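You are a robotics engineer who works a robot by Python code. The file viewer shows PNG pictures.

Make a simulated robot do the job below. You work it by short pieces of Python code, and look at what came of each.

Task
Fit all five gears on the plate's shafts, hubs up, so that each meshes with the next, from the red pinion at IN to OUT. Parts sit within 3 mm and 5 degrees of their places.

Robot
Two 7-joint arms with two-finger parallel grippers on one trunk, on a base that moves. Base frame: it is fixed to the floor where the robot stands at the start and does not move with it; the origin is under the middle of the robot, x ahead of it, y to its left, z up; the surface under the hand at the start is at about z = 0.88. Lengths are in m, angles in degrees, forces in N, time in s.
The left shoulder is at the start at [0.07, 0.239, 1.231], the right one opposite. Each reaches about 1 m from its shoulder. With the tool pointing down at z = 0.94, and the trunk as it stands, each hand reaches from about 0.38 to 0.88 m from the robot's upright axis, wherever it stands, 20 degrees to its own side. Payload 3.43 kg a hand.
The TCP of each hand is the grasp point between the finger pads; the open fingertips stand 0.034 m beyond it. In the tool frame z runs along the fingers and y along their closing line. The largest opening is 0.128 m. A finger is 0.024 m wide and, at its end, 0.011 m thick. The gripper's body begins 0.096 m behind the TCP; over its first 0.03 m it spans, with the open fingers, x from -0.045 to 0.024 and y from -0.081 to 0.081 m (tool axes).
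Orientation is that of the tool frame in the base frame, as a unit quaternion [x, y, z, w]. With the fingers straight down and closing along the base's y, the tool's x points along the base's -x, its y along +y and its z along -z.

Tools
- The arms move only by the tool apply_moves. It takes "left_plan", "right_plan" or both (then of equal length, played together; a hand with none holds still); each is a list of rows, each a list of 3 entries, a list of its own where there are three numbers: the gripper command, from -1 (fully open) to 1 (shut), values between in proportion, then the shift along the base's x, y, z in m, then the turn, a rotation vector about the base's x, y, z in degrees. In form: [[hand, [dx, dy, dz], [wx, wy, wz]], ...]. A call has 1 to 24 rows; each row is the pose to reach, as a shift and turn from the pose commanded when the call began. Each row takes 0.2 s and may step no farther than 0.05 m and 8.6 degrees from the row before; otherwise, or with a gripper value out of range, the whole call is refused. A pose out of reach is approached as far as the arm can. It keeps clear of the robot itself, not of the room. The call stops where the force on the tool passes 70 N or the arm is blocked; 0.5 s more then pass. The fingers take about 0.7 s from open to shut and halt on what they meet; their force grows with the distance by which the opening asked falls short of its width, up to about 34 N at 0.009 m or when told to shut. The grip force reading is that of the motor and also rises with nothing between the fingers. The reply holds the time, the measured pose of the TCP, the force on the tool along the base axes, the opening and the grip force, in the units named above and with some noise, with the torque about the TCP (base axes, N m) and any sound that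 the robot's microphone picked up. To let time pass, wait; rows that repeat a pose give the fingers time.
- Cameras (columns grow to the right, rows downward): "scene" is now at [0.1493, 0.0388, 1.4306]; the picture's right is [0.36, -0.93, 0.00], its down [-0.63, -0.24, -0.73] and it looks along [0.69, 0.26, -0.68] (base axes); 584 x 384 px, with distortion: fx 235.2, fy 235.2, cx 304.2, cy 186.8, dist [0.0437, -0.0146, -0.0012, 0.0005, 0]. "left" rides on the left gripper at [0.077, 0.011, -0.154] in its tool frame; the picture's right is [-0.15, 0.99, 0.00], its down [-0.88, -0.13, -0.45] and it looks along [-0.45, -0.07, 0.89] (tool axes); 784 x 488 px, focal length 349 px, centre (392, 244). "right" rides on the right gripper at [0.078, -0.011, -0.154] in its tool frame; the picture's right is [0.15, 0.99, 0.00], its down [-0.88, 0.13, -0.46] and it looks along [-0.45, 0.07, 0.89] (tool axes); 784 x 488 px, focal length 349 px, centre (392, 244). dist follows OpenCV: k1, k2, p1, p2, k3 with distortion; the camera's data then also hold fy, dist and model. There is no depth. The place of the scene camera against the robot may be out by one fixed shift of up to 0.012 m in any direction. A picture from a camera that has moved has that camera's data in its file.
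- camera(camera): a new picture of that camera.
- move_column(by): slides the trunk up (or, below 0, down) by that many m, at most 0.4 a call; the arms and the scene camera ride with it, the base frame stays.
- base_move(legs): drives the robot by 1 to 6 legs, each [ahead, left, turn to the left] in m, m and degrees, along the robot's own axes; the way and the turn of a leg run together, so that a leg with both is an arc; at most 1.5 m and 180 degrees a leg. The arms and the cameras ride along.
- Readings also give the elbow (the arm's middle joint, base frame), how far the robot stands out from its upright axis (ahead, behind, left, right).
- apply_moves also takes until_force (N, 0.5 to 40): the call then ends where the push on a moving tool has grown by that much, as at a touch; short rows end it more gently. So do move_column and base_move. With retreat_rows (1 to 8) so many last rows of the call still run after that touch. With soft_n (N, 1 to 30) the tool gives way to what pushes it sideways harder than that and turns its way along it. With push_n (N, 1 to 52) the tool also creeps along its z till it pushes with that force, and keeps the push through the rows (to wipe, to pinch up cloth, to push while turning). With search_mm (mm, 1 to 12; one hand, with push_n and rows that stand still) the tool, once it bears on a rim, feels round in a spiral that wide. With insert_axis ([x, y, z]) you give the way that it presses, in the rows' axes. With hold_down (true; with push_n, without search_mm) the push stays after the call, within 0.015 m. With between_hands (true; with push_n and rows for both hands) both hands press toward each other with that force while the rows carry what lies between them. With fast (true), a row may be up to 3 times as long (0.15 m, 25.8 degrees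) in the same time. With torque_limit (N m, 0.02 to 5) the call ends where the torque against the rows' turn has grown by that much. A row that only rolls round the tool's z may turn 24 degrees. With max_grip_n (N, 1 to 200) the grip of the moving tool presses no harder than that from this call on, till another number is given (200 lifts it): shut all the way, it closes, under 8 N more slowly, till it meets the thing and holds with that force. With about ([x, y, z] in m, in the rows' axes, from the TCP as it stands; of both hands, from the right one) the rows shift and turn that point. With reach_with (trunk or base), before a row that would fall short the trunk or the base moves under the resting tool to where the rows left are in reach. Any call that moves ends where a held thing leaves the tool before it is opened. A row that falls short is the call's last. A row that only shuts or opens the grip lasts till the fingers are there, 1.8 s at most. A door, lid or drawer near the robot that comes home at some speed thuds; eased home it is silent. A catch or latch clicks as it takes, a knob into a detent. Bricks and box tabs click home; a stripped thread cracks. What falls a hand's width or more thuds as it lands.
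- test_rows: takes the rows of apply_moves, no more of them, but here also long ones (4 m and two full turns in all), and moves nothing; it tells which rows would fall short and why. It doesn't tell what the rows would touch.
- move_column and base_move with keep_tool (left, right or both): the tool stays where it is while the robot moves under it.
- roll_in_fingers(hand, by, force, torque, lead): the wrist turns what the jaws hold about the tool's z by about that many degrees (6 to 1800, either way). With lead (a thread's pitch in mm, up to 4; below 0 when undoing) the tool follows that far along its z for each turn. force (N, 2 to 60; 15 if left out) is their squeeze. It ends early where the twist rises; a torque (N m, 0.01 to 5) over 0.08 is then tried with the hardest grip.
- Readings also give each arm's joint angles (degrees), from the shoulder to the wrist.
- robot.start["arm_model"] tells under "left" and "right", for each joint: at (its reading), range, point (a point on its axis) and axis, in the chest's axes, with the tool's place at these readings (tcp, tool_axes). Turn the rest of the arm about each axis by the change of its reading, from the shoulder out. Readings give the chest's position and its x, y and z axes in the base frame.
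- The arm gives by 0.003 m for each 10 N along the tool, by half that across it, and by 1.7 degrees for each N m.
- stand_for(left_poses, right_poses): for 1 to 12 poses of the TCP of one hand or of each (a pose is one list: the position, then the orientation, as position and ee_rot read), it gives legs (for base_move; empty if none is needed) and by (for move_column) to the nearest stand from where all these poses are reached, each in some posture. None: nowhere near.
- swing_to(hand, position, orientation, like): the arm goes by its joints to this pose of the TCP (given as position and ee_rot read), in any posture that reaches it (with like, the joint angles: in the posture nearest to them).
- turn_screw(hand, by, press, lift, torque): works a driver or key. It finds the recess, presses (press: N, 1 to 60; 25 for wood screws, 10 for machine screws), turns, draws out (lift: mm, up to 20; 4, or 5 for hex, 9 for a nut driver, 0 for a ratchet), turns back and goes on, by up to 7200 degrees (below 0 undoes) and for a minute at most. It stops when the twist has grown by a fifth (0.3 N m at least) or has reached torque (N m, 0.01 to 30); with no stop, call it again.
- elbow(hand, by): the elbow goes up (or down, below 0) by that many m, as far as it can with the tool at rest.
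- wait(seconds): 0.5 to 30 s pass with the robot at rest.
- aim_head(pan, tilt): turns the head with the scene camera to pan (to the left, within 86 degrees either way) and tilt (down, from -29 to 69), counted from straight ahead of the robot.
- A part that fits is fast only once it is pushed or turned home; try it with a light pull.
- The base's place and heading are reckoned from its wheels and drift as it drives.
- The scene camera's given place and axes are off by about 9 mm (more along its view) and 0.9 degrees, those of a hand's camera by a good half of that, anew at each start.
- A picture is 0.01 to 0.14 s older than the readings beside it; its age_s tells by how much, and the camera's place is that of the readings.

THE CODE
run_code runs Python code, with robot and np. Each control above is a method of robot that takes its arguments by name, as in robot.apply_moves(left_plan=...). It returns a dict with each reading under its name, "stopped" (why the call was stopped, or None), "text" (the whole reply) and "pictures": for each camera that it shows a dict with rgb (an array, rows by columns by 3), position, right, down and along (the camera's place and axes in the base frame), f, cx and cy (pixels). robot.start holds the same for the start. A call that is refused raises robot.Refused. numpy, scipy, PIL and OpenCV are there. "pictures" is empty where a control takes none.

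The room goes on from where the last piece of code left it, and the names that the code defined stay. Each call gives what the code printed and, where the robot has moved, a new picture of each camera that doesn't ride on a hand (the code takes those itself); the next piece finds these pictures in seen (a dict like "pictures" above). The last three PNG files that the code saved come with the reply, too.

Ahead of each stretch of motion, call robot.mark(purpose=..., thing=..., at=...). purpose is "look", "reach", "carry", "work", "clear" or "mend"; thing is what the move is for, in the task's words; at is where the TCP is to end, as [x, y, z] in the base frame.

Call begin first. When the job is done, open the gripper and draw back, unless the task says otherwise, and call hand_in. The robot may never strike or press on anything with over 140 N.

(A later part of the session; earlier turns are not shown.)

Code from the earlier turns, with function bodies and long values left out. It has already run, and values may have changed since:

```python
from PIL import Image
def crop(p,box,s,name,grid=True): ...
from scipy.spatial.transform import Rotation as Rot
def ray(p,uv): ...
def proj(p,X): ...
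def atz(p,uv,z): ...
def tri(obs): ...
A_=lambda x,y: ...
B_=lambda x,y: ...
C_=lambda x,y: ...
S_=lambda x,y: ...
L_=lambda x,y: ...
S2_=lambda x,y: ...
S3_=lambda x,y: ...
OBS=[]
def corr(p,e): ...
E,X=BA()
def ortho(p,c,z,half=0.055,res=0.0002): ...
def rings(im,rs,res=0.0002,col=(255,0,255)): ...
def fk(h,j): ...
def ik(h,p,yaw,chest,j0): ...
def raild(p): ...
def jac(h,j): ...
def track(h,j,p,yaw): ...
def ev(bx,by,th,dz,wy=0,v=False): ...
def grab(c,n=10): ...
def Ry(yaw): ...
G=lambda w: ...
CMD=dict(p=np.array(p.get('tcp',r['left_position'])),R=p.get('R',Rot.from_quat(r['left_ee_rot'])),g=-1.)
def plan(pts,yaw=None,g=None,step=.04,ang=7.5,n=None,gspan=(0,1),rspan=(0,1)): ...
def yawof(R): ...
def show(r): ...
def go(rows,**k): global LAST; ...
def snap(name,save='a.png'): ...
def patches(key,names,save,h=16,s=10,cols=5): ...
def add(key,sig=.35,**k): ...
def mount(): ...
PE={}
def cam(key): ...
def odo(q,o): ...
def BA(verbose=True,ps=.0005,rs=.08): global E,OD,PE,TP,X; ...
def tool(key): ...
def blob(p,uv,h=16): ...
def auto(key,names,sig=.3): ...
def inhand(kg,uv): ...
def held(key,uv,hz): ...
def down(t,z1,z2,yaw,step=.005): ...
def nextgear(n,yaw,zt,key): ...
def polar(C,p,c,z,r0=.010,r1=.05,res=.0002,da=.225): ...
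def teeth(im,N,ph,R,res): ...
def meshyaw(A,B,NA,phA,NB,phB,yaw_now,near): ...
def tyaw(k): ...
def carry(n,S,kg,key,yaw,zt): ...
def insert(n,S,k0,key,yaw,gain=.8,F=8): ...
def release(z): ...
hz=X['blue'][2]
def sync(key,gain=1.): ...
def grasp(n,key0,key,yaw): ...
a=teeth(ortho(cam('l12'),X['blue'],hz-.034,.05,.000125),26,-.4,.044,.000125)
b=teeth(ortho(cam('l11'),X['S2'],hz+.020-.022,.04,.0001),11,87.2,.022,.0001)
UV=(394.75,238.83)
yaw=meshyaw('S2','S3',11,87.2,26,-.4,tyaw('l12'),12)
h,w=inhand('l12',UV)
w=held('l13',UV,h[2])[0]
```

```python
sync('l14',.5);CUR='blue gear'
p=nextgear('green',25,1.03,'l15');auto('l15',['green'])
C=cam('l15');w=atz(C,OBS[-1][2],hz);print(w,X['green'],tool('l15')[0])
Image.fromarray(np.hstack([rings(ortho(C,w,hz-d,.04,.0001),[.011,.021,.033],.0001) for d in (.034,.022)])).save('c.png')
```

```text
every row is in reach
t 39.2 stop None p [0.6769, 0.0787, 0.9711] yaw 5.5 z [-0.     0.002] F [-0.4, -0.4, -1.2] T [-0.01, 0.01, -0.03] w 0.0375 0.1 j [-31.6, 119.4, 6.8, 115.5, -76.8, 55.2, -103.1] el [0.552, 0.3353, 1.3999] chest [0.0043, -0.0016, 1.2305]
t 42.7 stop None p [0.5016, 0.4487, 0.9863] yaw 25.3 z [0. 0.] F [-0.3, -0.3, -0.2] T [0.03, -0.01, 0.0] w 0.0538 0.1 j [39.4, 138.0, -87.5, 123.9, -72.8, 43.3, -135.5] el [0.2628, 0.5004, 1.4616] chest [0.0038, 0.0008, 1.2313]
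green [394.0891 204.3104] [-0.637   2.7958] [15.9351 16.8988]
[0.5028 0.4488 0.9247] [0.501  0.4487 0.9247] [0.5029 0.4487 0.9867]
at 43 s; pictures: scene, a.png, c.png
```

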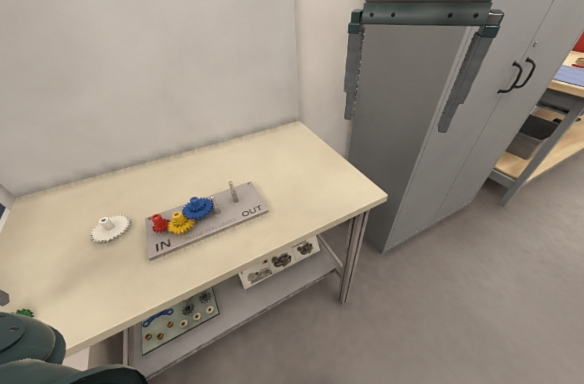

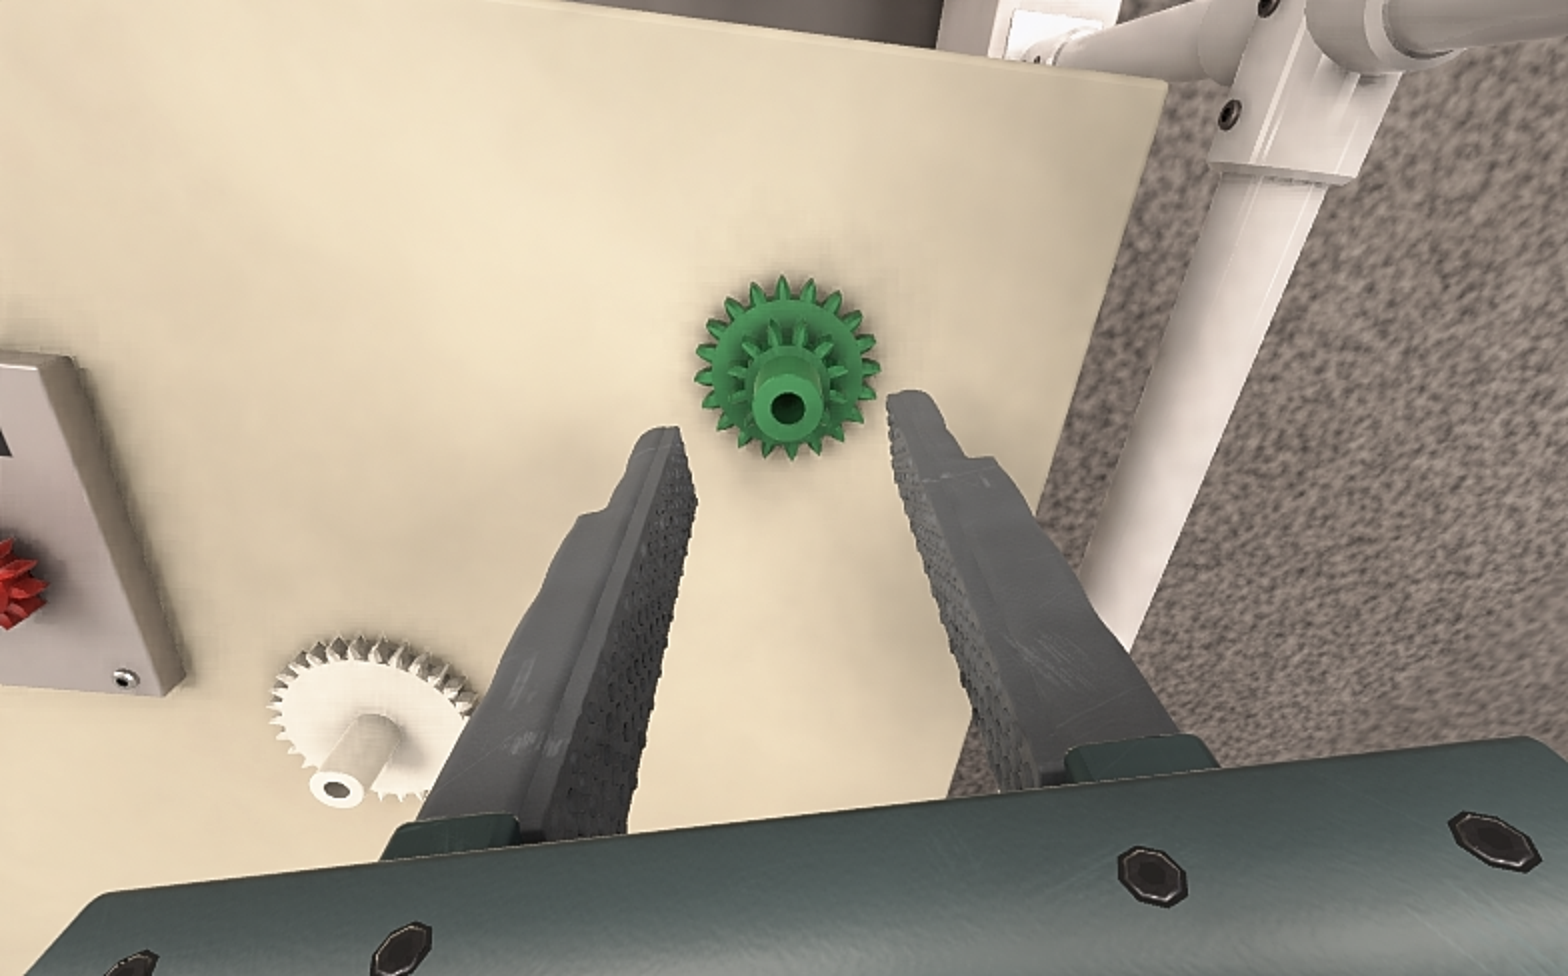

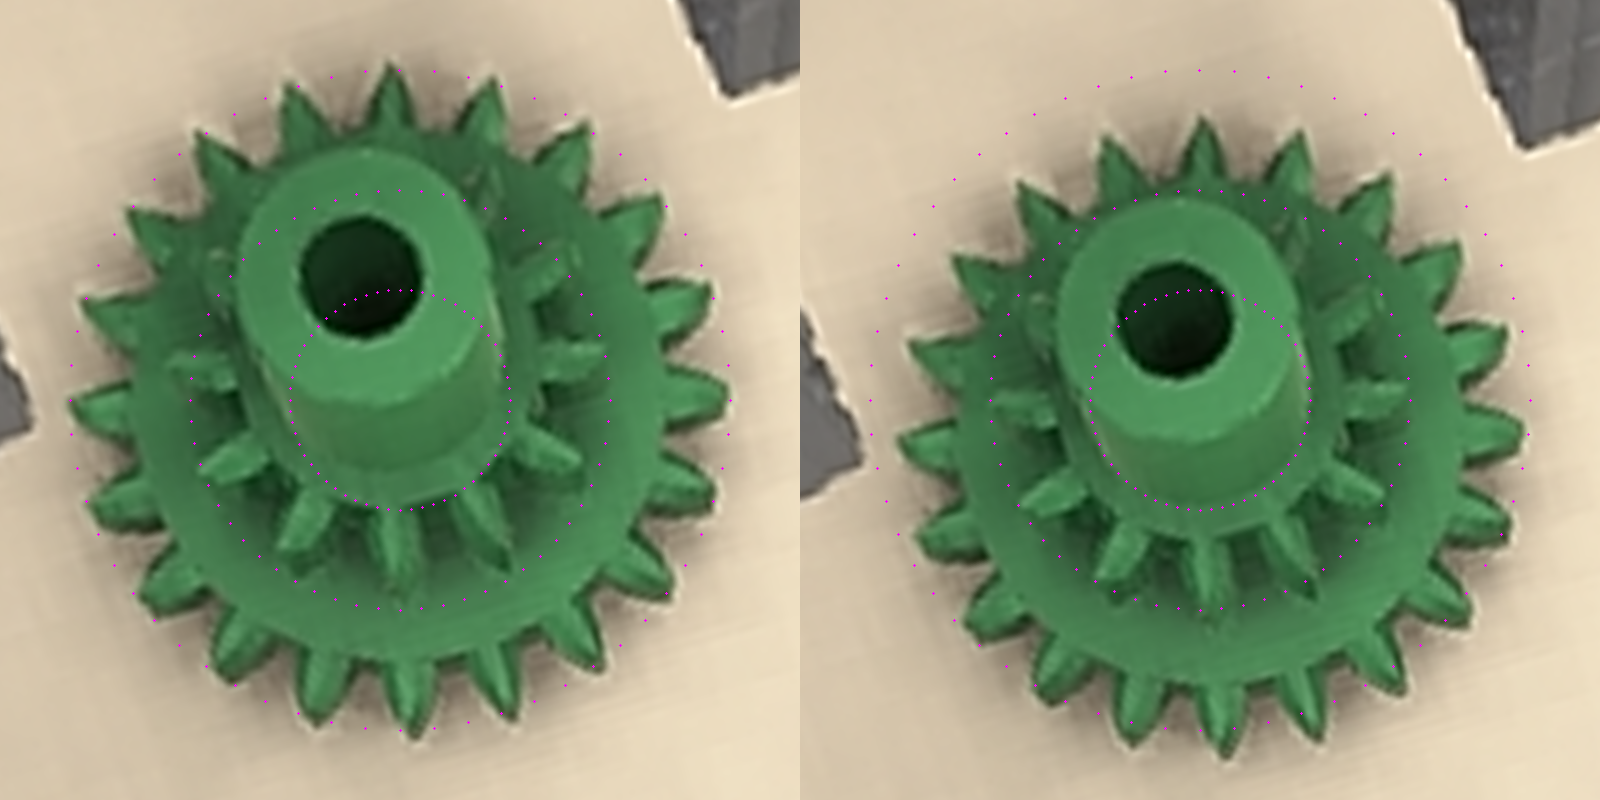

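```python
def grasp(n,key0,key,yaw,w):
    sync(key0,.7);z=w[2]+.0165;xy=CMD['p'][:2]+.8*(w-tool(key0)[0])[:2]
    robot.mark(purpose='reach',thing=n+' gear',at=[*xy,z])
    rows=plan([[*xy,z]],yaw,G(.04),step=.02);rows+= [[1.,rows[-1][1],rows[-1][2]]]
    go(rows);p=snap(key,None);print(tool(key)[0]);crop(p,(355,198,435,268),12,'a.png');return p
p=grasp('green','l15','l16',25,w)
phB=96.3+tyaw('l14')-tyaw('l12');print(phB)
w=atz(cam('l16'),(394.8,238),hz)
a=teeth(ortho(cam('l16'),w,hz-.034,.04,.0001),20,1.5,.035,.0001)
w=held('l14',UV,h[2])[0];b=teeth(ortho(cam('l14'),w,w[2]-.022,.04,.0001),14,phB,.026,.0001)
Image.fromarray(np.hstack([a,b])).save('b.png')
```

```text
t 44.1 stop None p [0.5018, 0.4491, 0.9417] yaw 25.3 z [-0.002  0.002] F [0.7, 0.1, 1.2] T [0.06, -0.01, -0.01] w 0.021 34.2 j [38.7, 133.3, -92.2, 123.3, -78.6, 38.0, -131.1] el [0.2919, 0.5025, 1.4394] chest [0.0037, 0.0008, 1.2313]
[0.5022 0.45   0.9425]
83.82883721195186
at 44 s; pictures: scene, a.png, b.png
```

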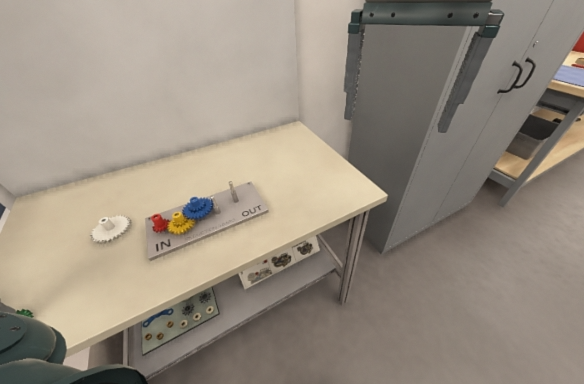

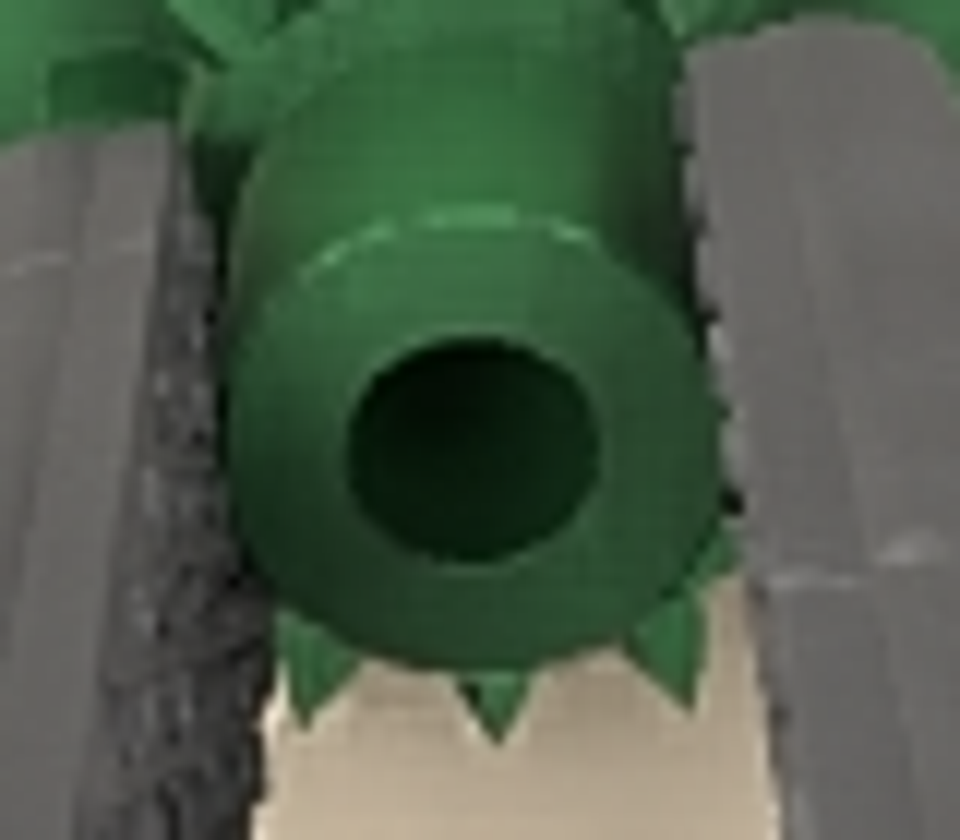

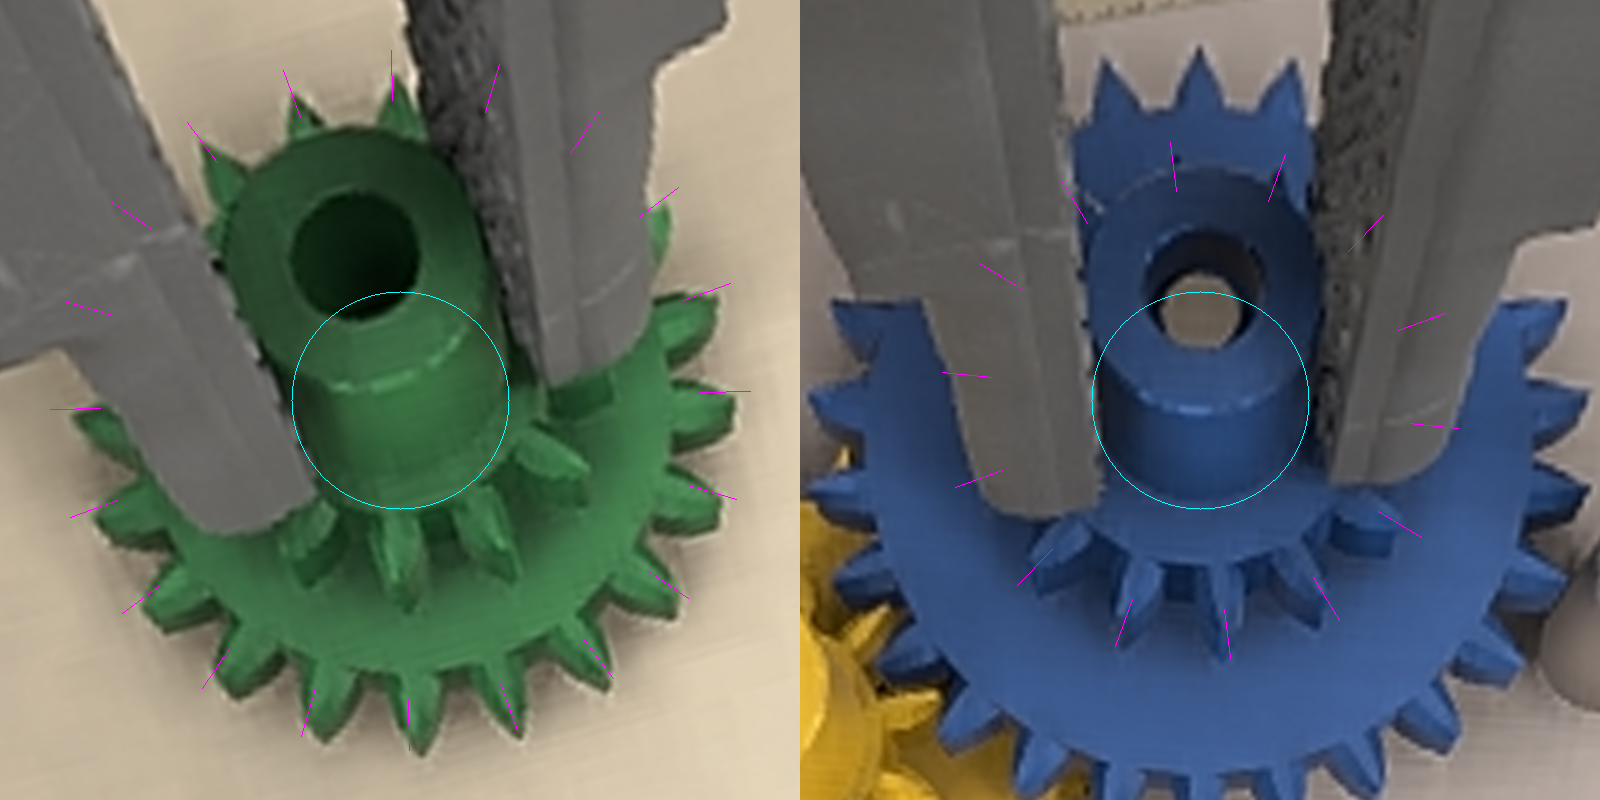

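```python
UV=(394.42,235.5);h,w=inhand('l16',UV);print(h,w)
yaw=meshyaw('S3','S4',14,83.3,20,1.8,tyaw('l16'),12);print(yaw)
p=carry('green','S4','l16','l17',yaw,(1.03,1.06))
patches('l17',['S1','S2','S3','S5','scO','scI','cNI','cFO','cNO','cFI'],'b.png')
```

```text
[-0.0003 -0.      0.0179] [0.5024 0.4501 0.9247]
9.675251587277728
every row is in reach
t 48.1 stop None p [0.6597, 0.0272, 1.0355] yaw 9.8 z [ 0.003 -0.008] F [-0.9, -0.3, -0.7] T [0.01, -0.03, 0.0] w 0.021 33.8 j [-28.3, 128.6, 9.3, 117.0, -67.0, 55.0, -97.6] el [0.5403, 0.2925, 1.4535] chest [0.0045, -0.0007, 1.2318]
held [0.6601 0.0273 1.0192] shaft [0.6627 0.0294 0.9643] yaw 9.710975993328173
at 48 s; pictures: scene, a.png, b.png
```

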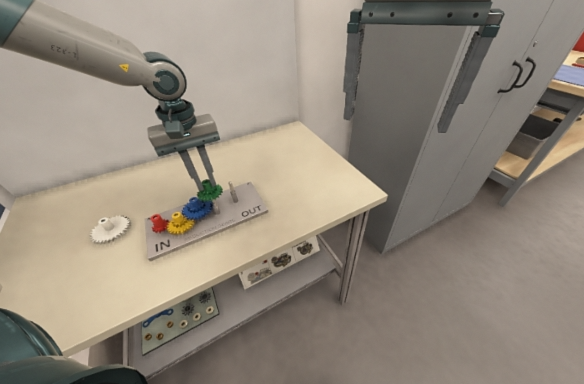

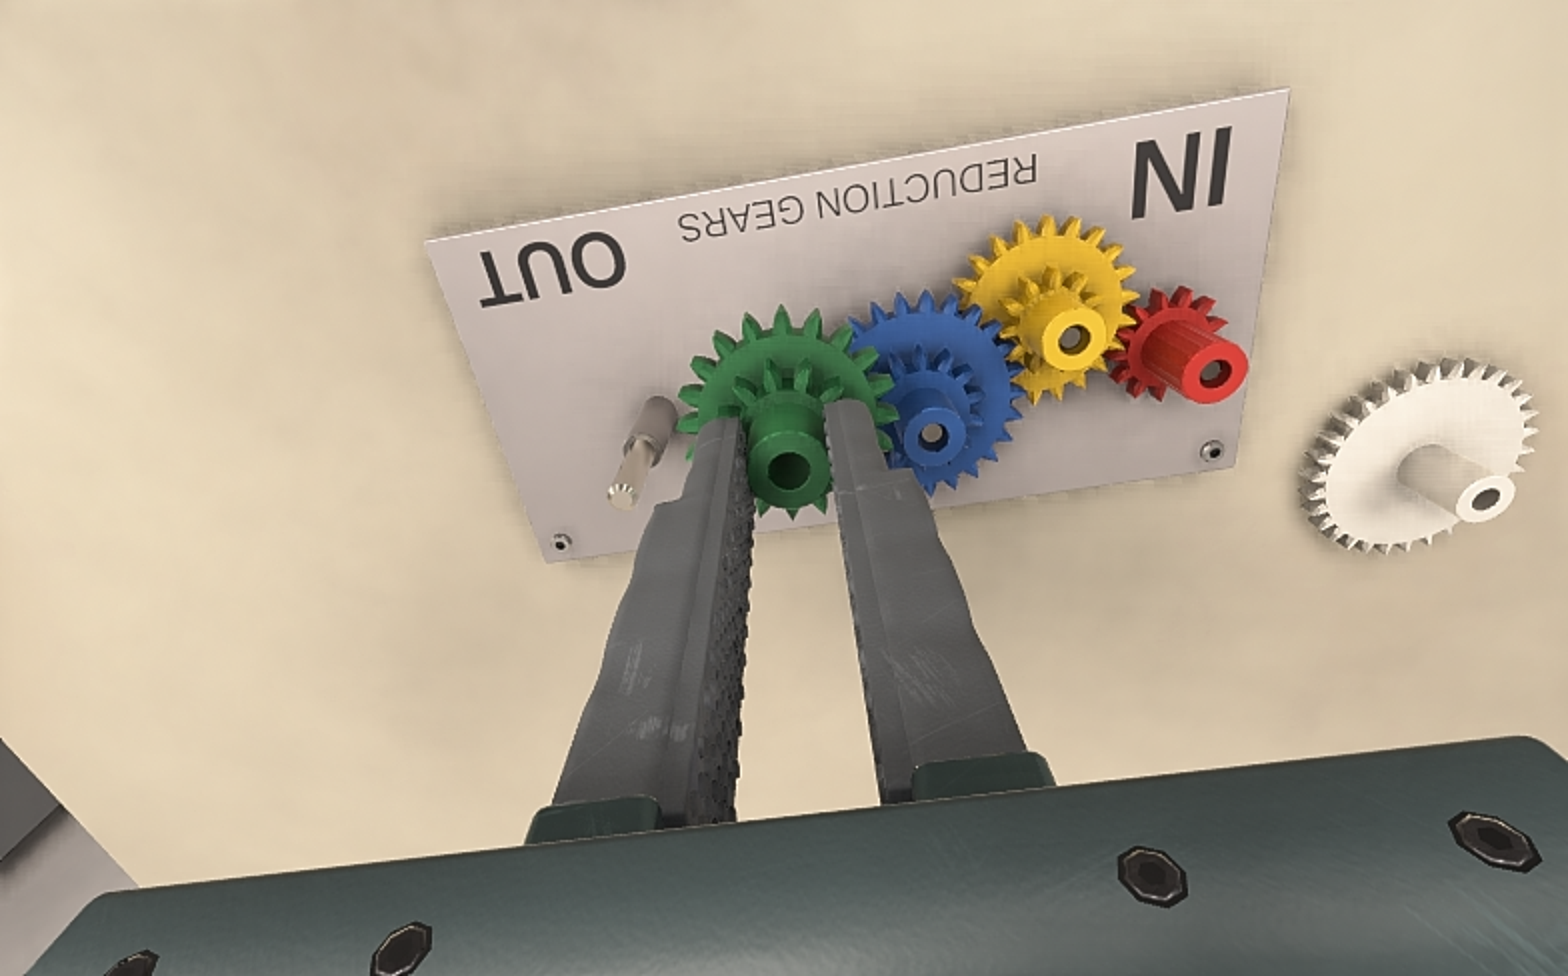

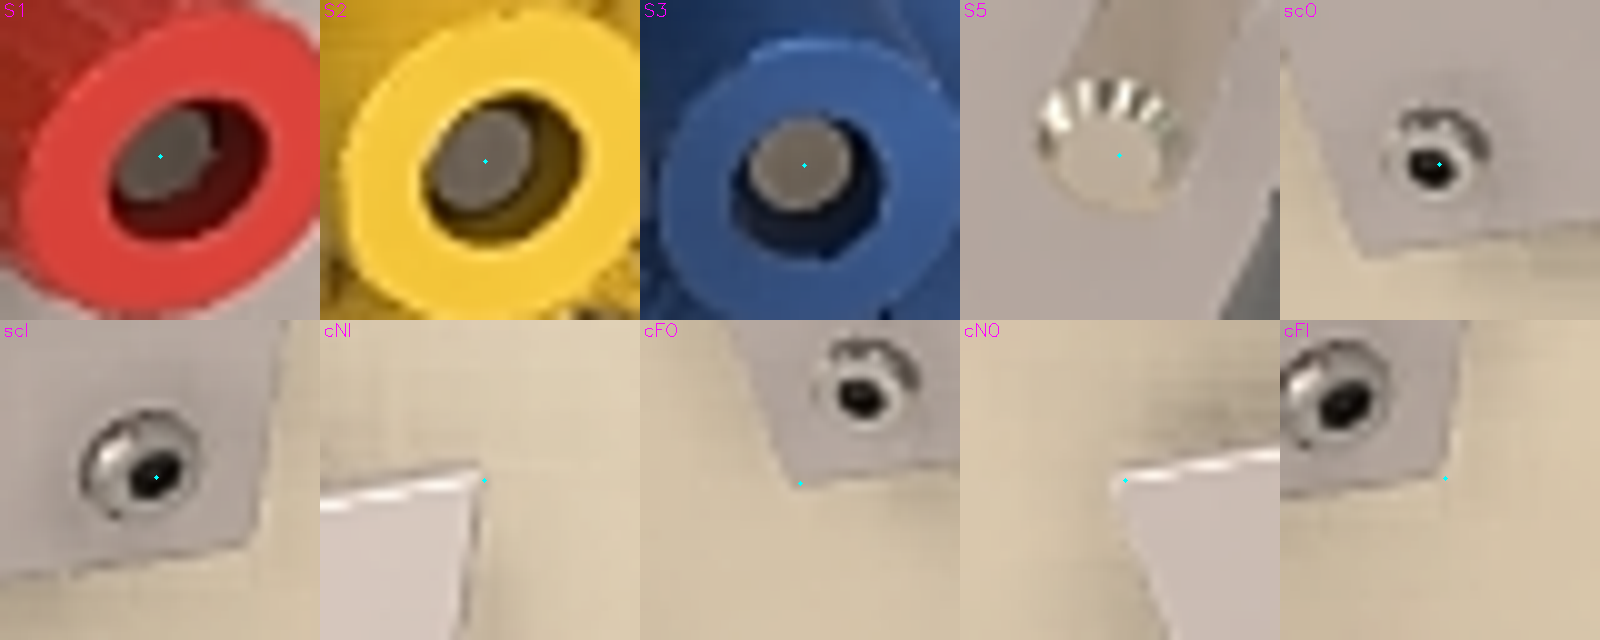

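```python
add('l17',S1=(161,153),S2=(482,159),S3=(800,164),S5=(1108,159),scO=(1431,169),scI=(155,475));add('l17',sig=.6,cFO=(792,489),cNO=(1112,480),cNI=(481,474),cFI=(1441,470))
BA(False,ps=.001,rs=.1);h,w=inhand('l16',UV);w=held('l17',UV,h[2])[0];print(h,w,X['S4'],PE['l17'],tool('l17'))
a=teeth(ortho(cam('l17'),w,w[2]-.034,.04,.0001),20,1.8+tyaw('l17')-tyaw('l16'),.035,.0001)
b=teeth(ortho(cam('l17'),X['S3'],X['S3'][2]+.003-.022,.04,.0001),14,83.3,.026,.0001)
Image.fromarray(np.hstack([a,b])).save('b.png')
```

```text
[-0.     -0.      0.0176] [0.6598 0.0277 1.0195] [0.6625 0.0294 0.9645] [ 0.0004 -0.      0.0007  0.0001  0.0004  0.0013] (array([0.6597, 0.0274, 1.037 ]), array([[-0.9857, -0.1687,  0.0038],
       [-0.1687,  0.9857, -0.0058],
       [-0.0027, -0.0064, -1.    ]]))
at 48 s; pictures: b.png
```

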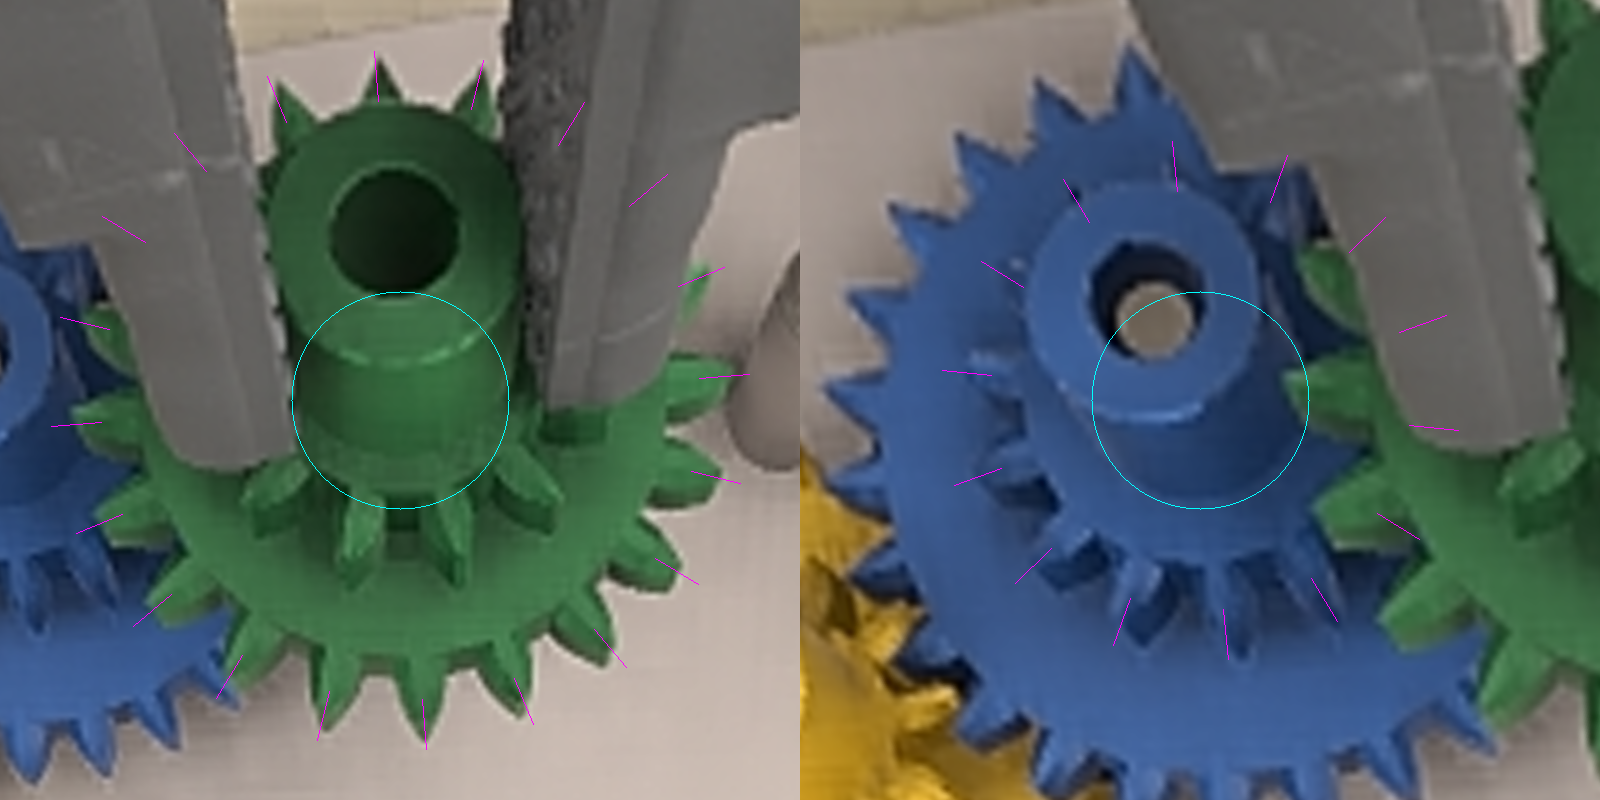

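```python
p=insert('green','S4','l17','l18',yaw+.3,gain=.9)
```

```text
corr [0.0026 0.0014]
seat z 0.9853341414586712
t 51.4 stop stopped in row 12 (left hand): the force on the tool changed by as much as was asked; the commanded pose now lies on the row's line, as far along as the tool got p [0.6629, 0.029, 0.9849] yaw 9.5 z [-0.004  0.004] F [-2.2, -1.3, 1.5] T [0.07, 0.02, 0.0] w 0.021 34.4 j [-35.5, 128.6, 9.3, 116.3, -71.2, 49.9, -95.6] el [0.5619, 0.2742, 1.4359] chest [0.0043, -0.001, 1.2317]
[0.6629 0.0299 0.984 ] hub over shaft 0.0019587648294845383 9.617543796703934
at 51 s; pictures: scene, a.png
```

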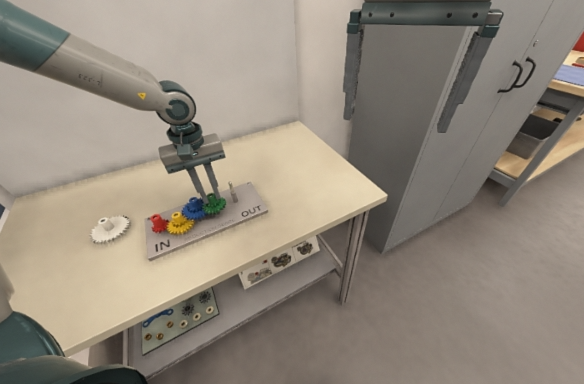

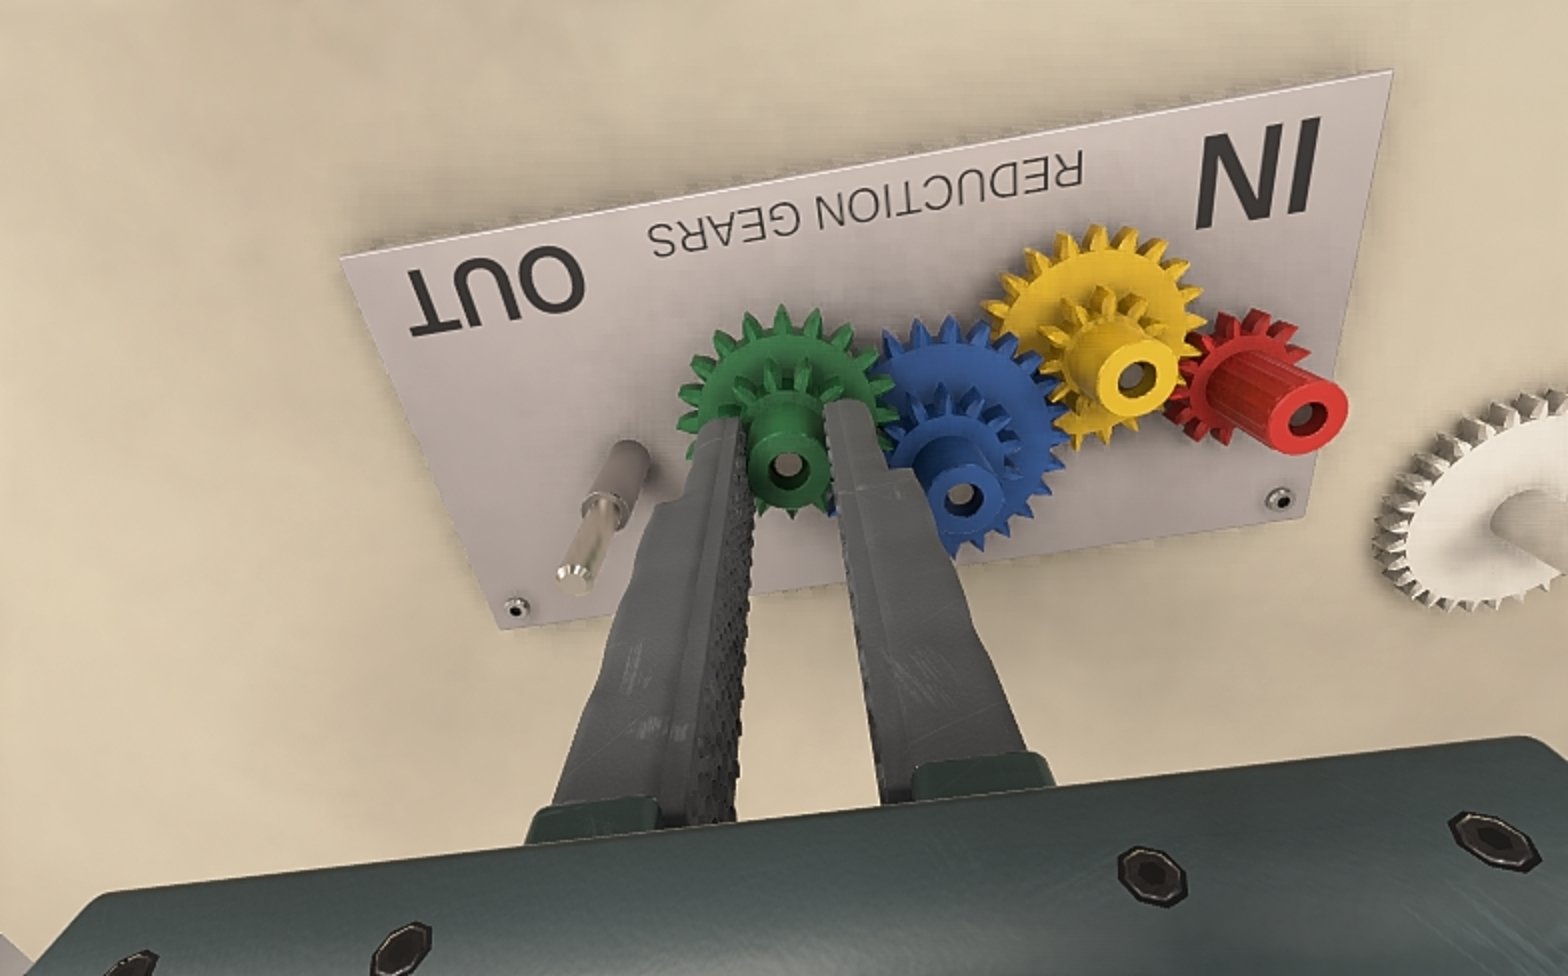

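```python
sync('l18',.5);CUR='green gear';phG=1.8+tyaw('l18')-tyaw('l16');print(phG)
p=nextgear('white',12,1.045,'l19');auto('l19',['white'])
C=cam('l19');w=atz(C,OBS[-1][2],hz);print(w,X['white'],tool('l19')[0])
Image.fromarray(rings(ortho(C,w,hz-.034,.055,.00011),[.011,.048],.00011)).save('c.png')
```

```text
-13.805841598883223
every row is in reach
t 52.0 stop None p [0.6633, 0.0285, 0.9845] yaw 9.6 z [-0.006  0.005] F [-1.3, 1.1, -0.7] T [0.0, -0.01, 0.0] w 0.0379 0.1 j [-35.6, 128.6, 9.4, 116.2, -71.1, 49.9, -95.6] el [0.5609, 0.2747, 1.4304] chest [0.0048, -0.001, 1.2318]
t 54.9 stop None p [0.716, 0.3157, 0.9852] yaw 11.9 z [-0.002  0.002] F [-1.5, 0.6, -0.4] T [0.0, -0.01, 0.02] w 0.054 0.0 j [14.2, 114.3, -44.2, 102.6, -70.2, 58.8, -133.6] el [0.4522, 0.4563, 1.3872] chest [0.005, 0.0004, 1.2321]
white [394.9167 204.9085] [-0.4716  2.0371] [15.7823 17.0755]
[0.7167 0.3154 0.9247] [0.7153 0.3156 0.9249] [0.7169 0.3147 0.9854]
at 55 s; pictures: scene, a.png, c.png
```

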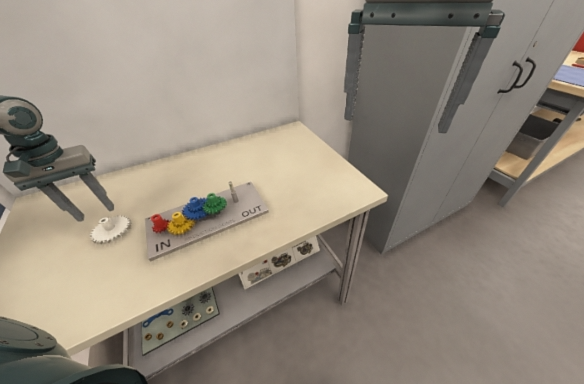

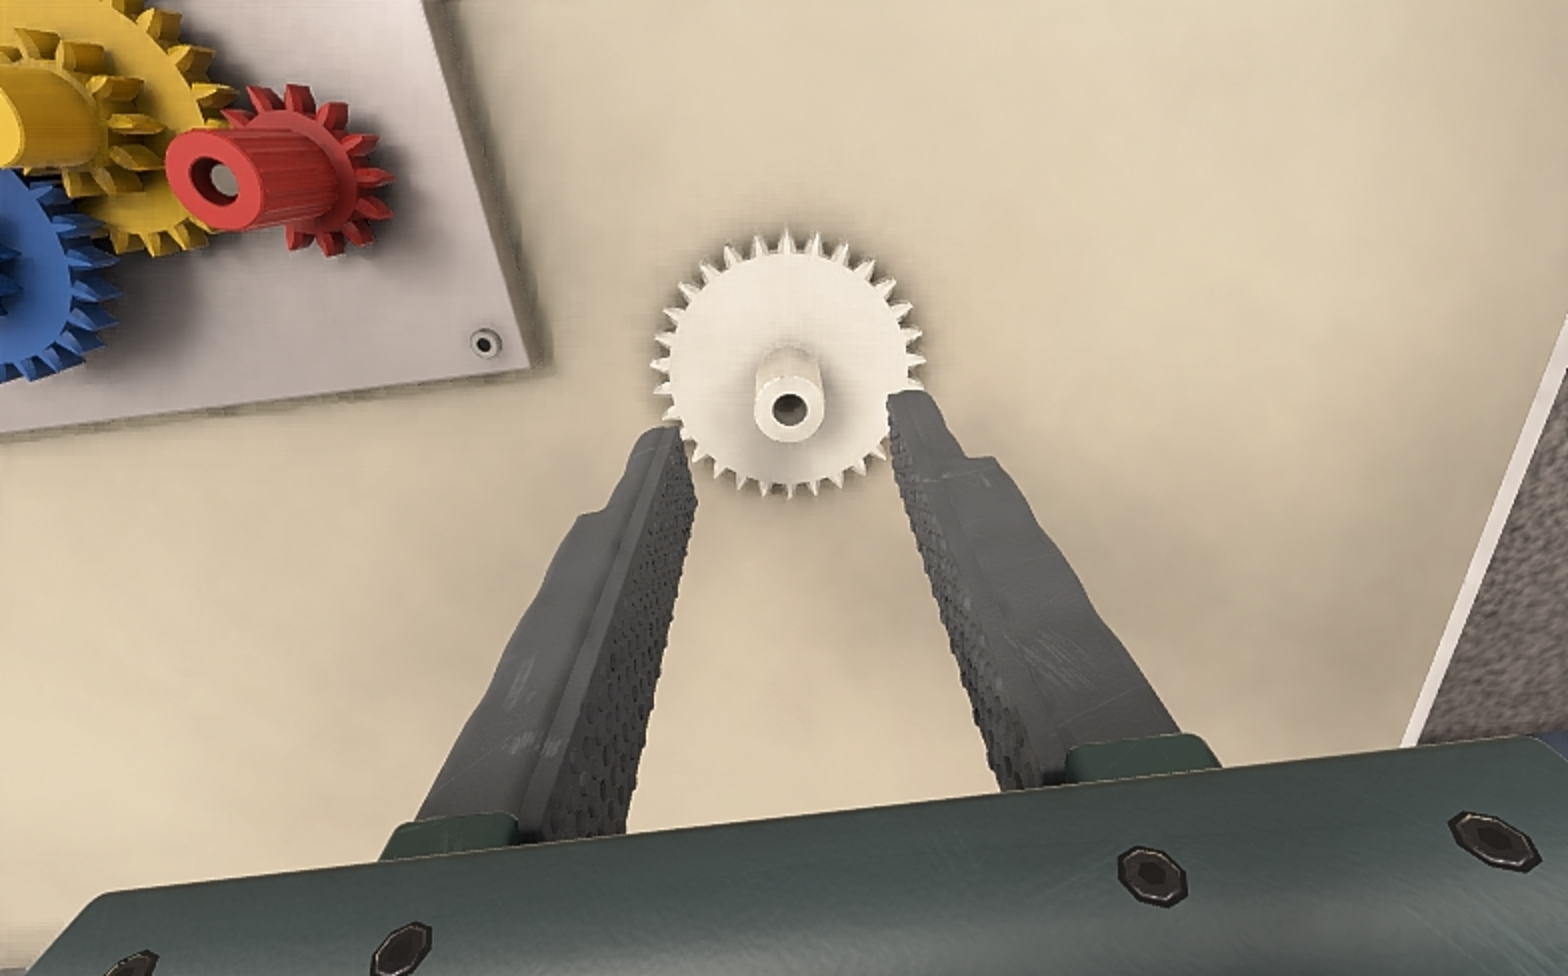

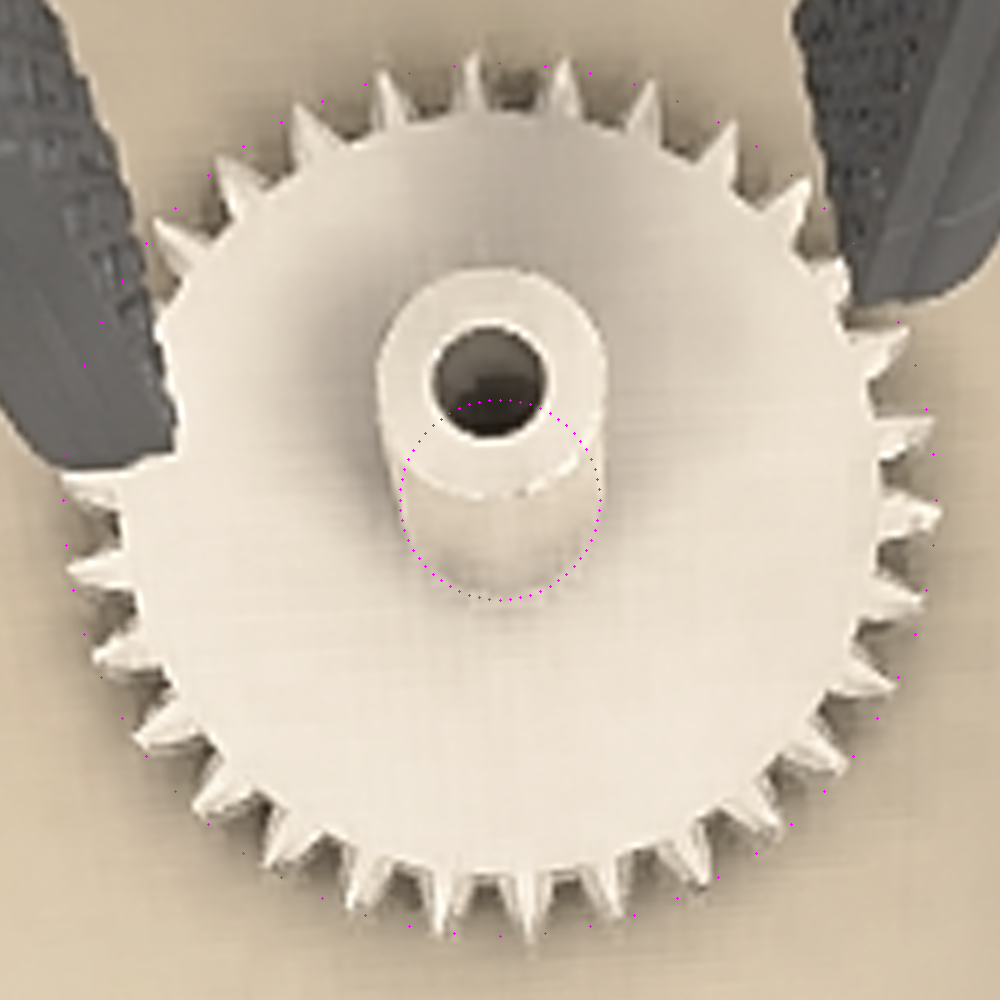

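```python
p=grasp('white','l19','l20',12,w)
w=atz(cam('l20'),(394.8,238),hz)
a=teeth(ortho(cam('l20'),w,hz-.034,.052,.00013),30,3.7,.05,.00013)
w=held('l18',UV,h[2])[0];b=teeth(ortho(cam('l18'),w,w[2]-.022,.04,.0001),12,phG,.023,.0001)
Image.fromarray(np.hstack([a,b])).save('b.png')
```

```text
t 56.3 stop None p [0.7147, 0.3175, 0.9407] yaw 12.3 z [ 0.002 -0.002] F [-0.2, 0.0, 0.7] T [0.04, 0.01, -0.01] w 0.021 34.2 j [11.5, 111.3, -46.0, 102.0, -72.8, 54.2, -132.3] el [0.4649, 0.4583, 1.3662] chest [0.005, 0.0005, 1.2319]
[0.7144 0.3183 0.9415]
at 56 s; pictures: scene, a.png, b.png
```

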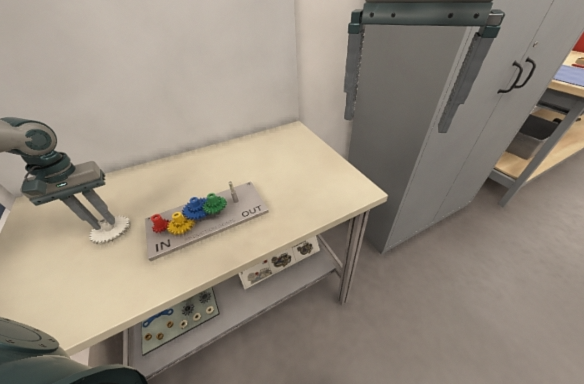

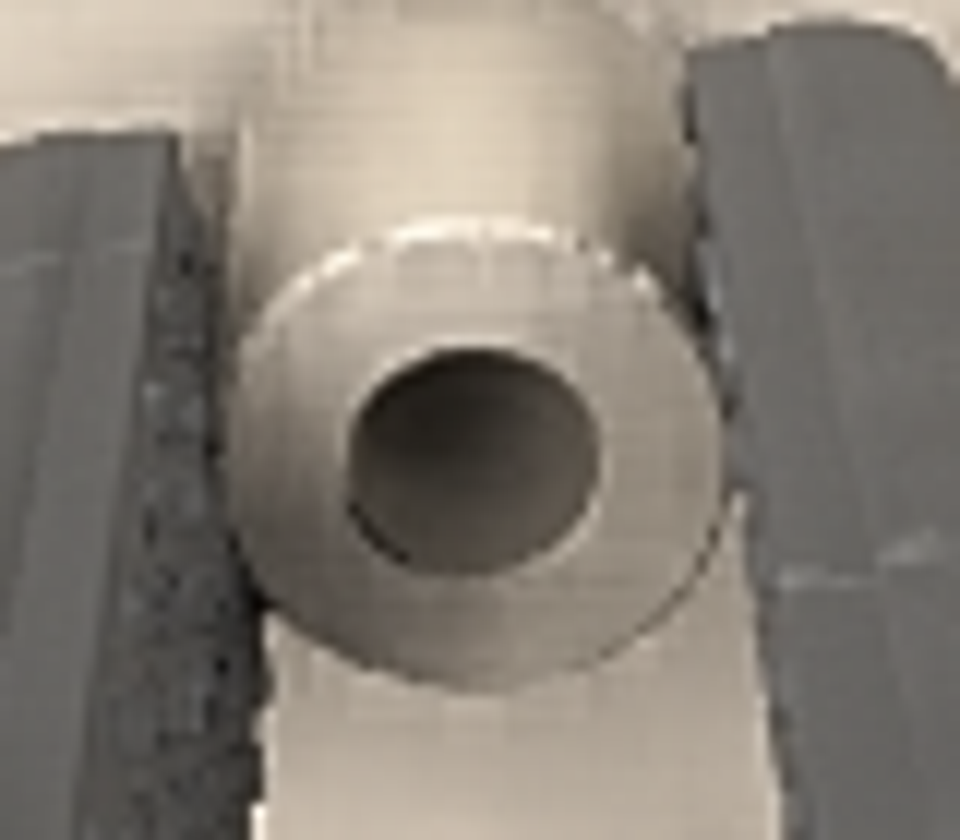

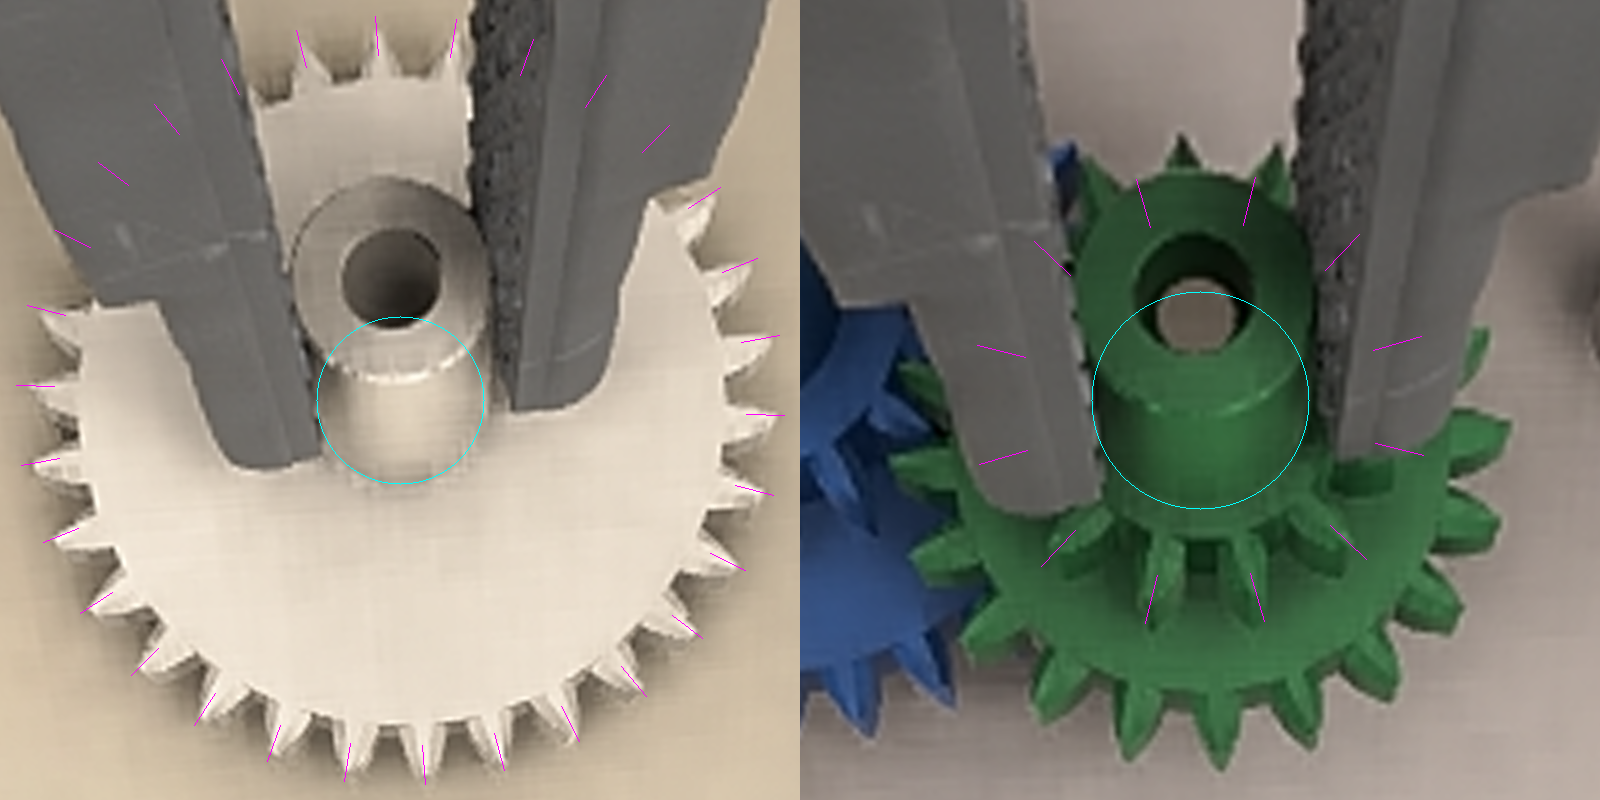

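```python
UV=(394.42,236.42);h,w=inhand('l20',UV);print(h,w)
yaw=meshyaw('S4','S5',12,phG,30,3.7,tyaw('l20'),10);print(yaw)
p=carry('white','S5','l20','l21',yaw,(1.04,1.072))
patches('l21',['S1','S2','S3','S4','scO','scI','cNI','cFO','cNO','cFI'],'b.png')
Image.fromarray(teeth(ortho(cam('l21'),X['S4'],X['S4'][2]+.003-.022,.04,.0001),12,phG,.023,.0001)).save('c.png')
```

```text
[-0.0001 -0.      0.0166] [0.7145 0.3183 0.9249]
5.052858872014966
every row is in reach
t 59.6 stop None p [0.6945, -0.027, 1.0456] yaw 5.4 z [0.004 0.   ] F [-0.3, 0.7, -1.1] T [0.01, -0.01, 0.01] w 0.021 33.7 j [-37.0, 134.4, 17.2, 107.4, -60.9, 56.0, -104.8] el [0.5591, 0.2373, 1.4567] chest [0.0056, -0.0009, 1.2303]
held [ 0.6954 -0.0285  1.0292] shaft [ 0.6921 -0.0264  0.976 ] yaw 5.391045612679276
at 60 s; pictures: scene, a.png, b.png, c.png
```

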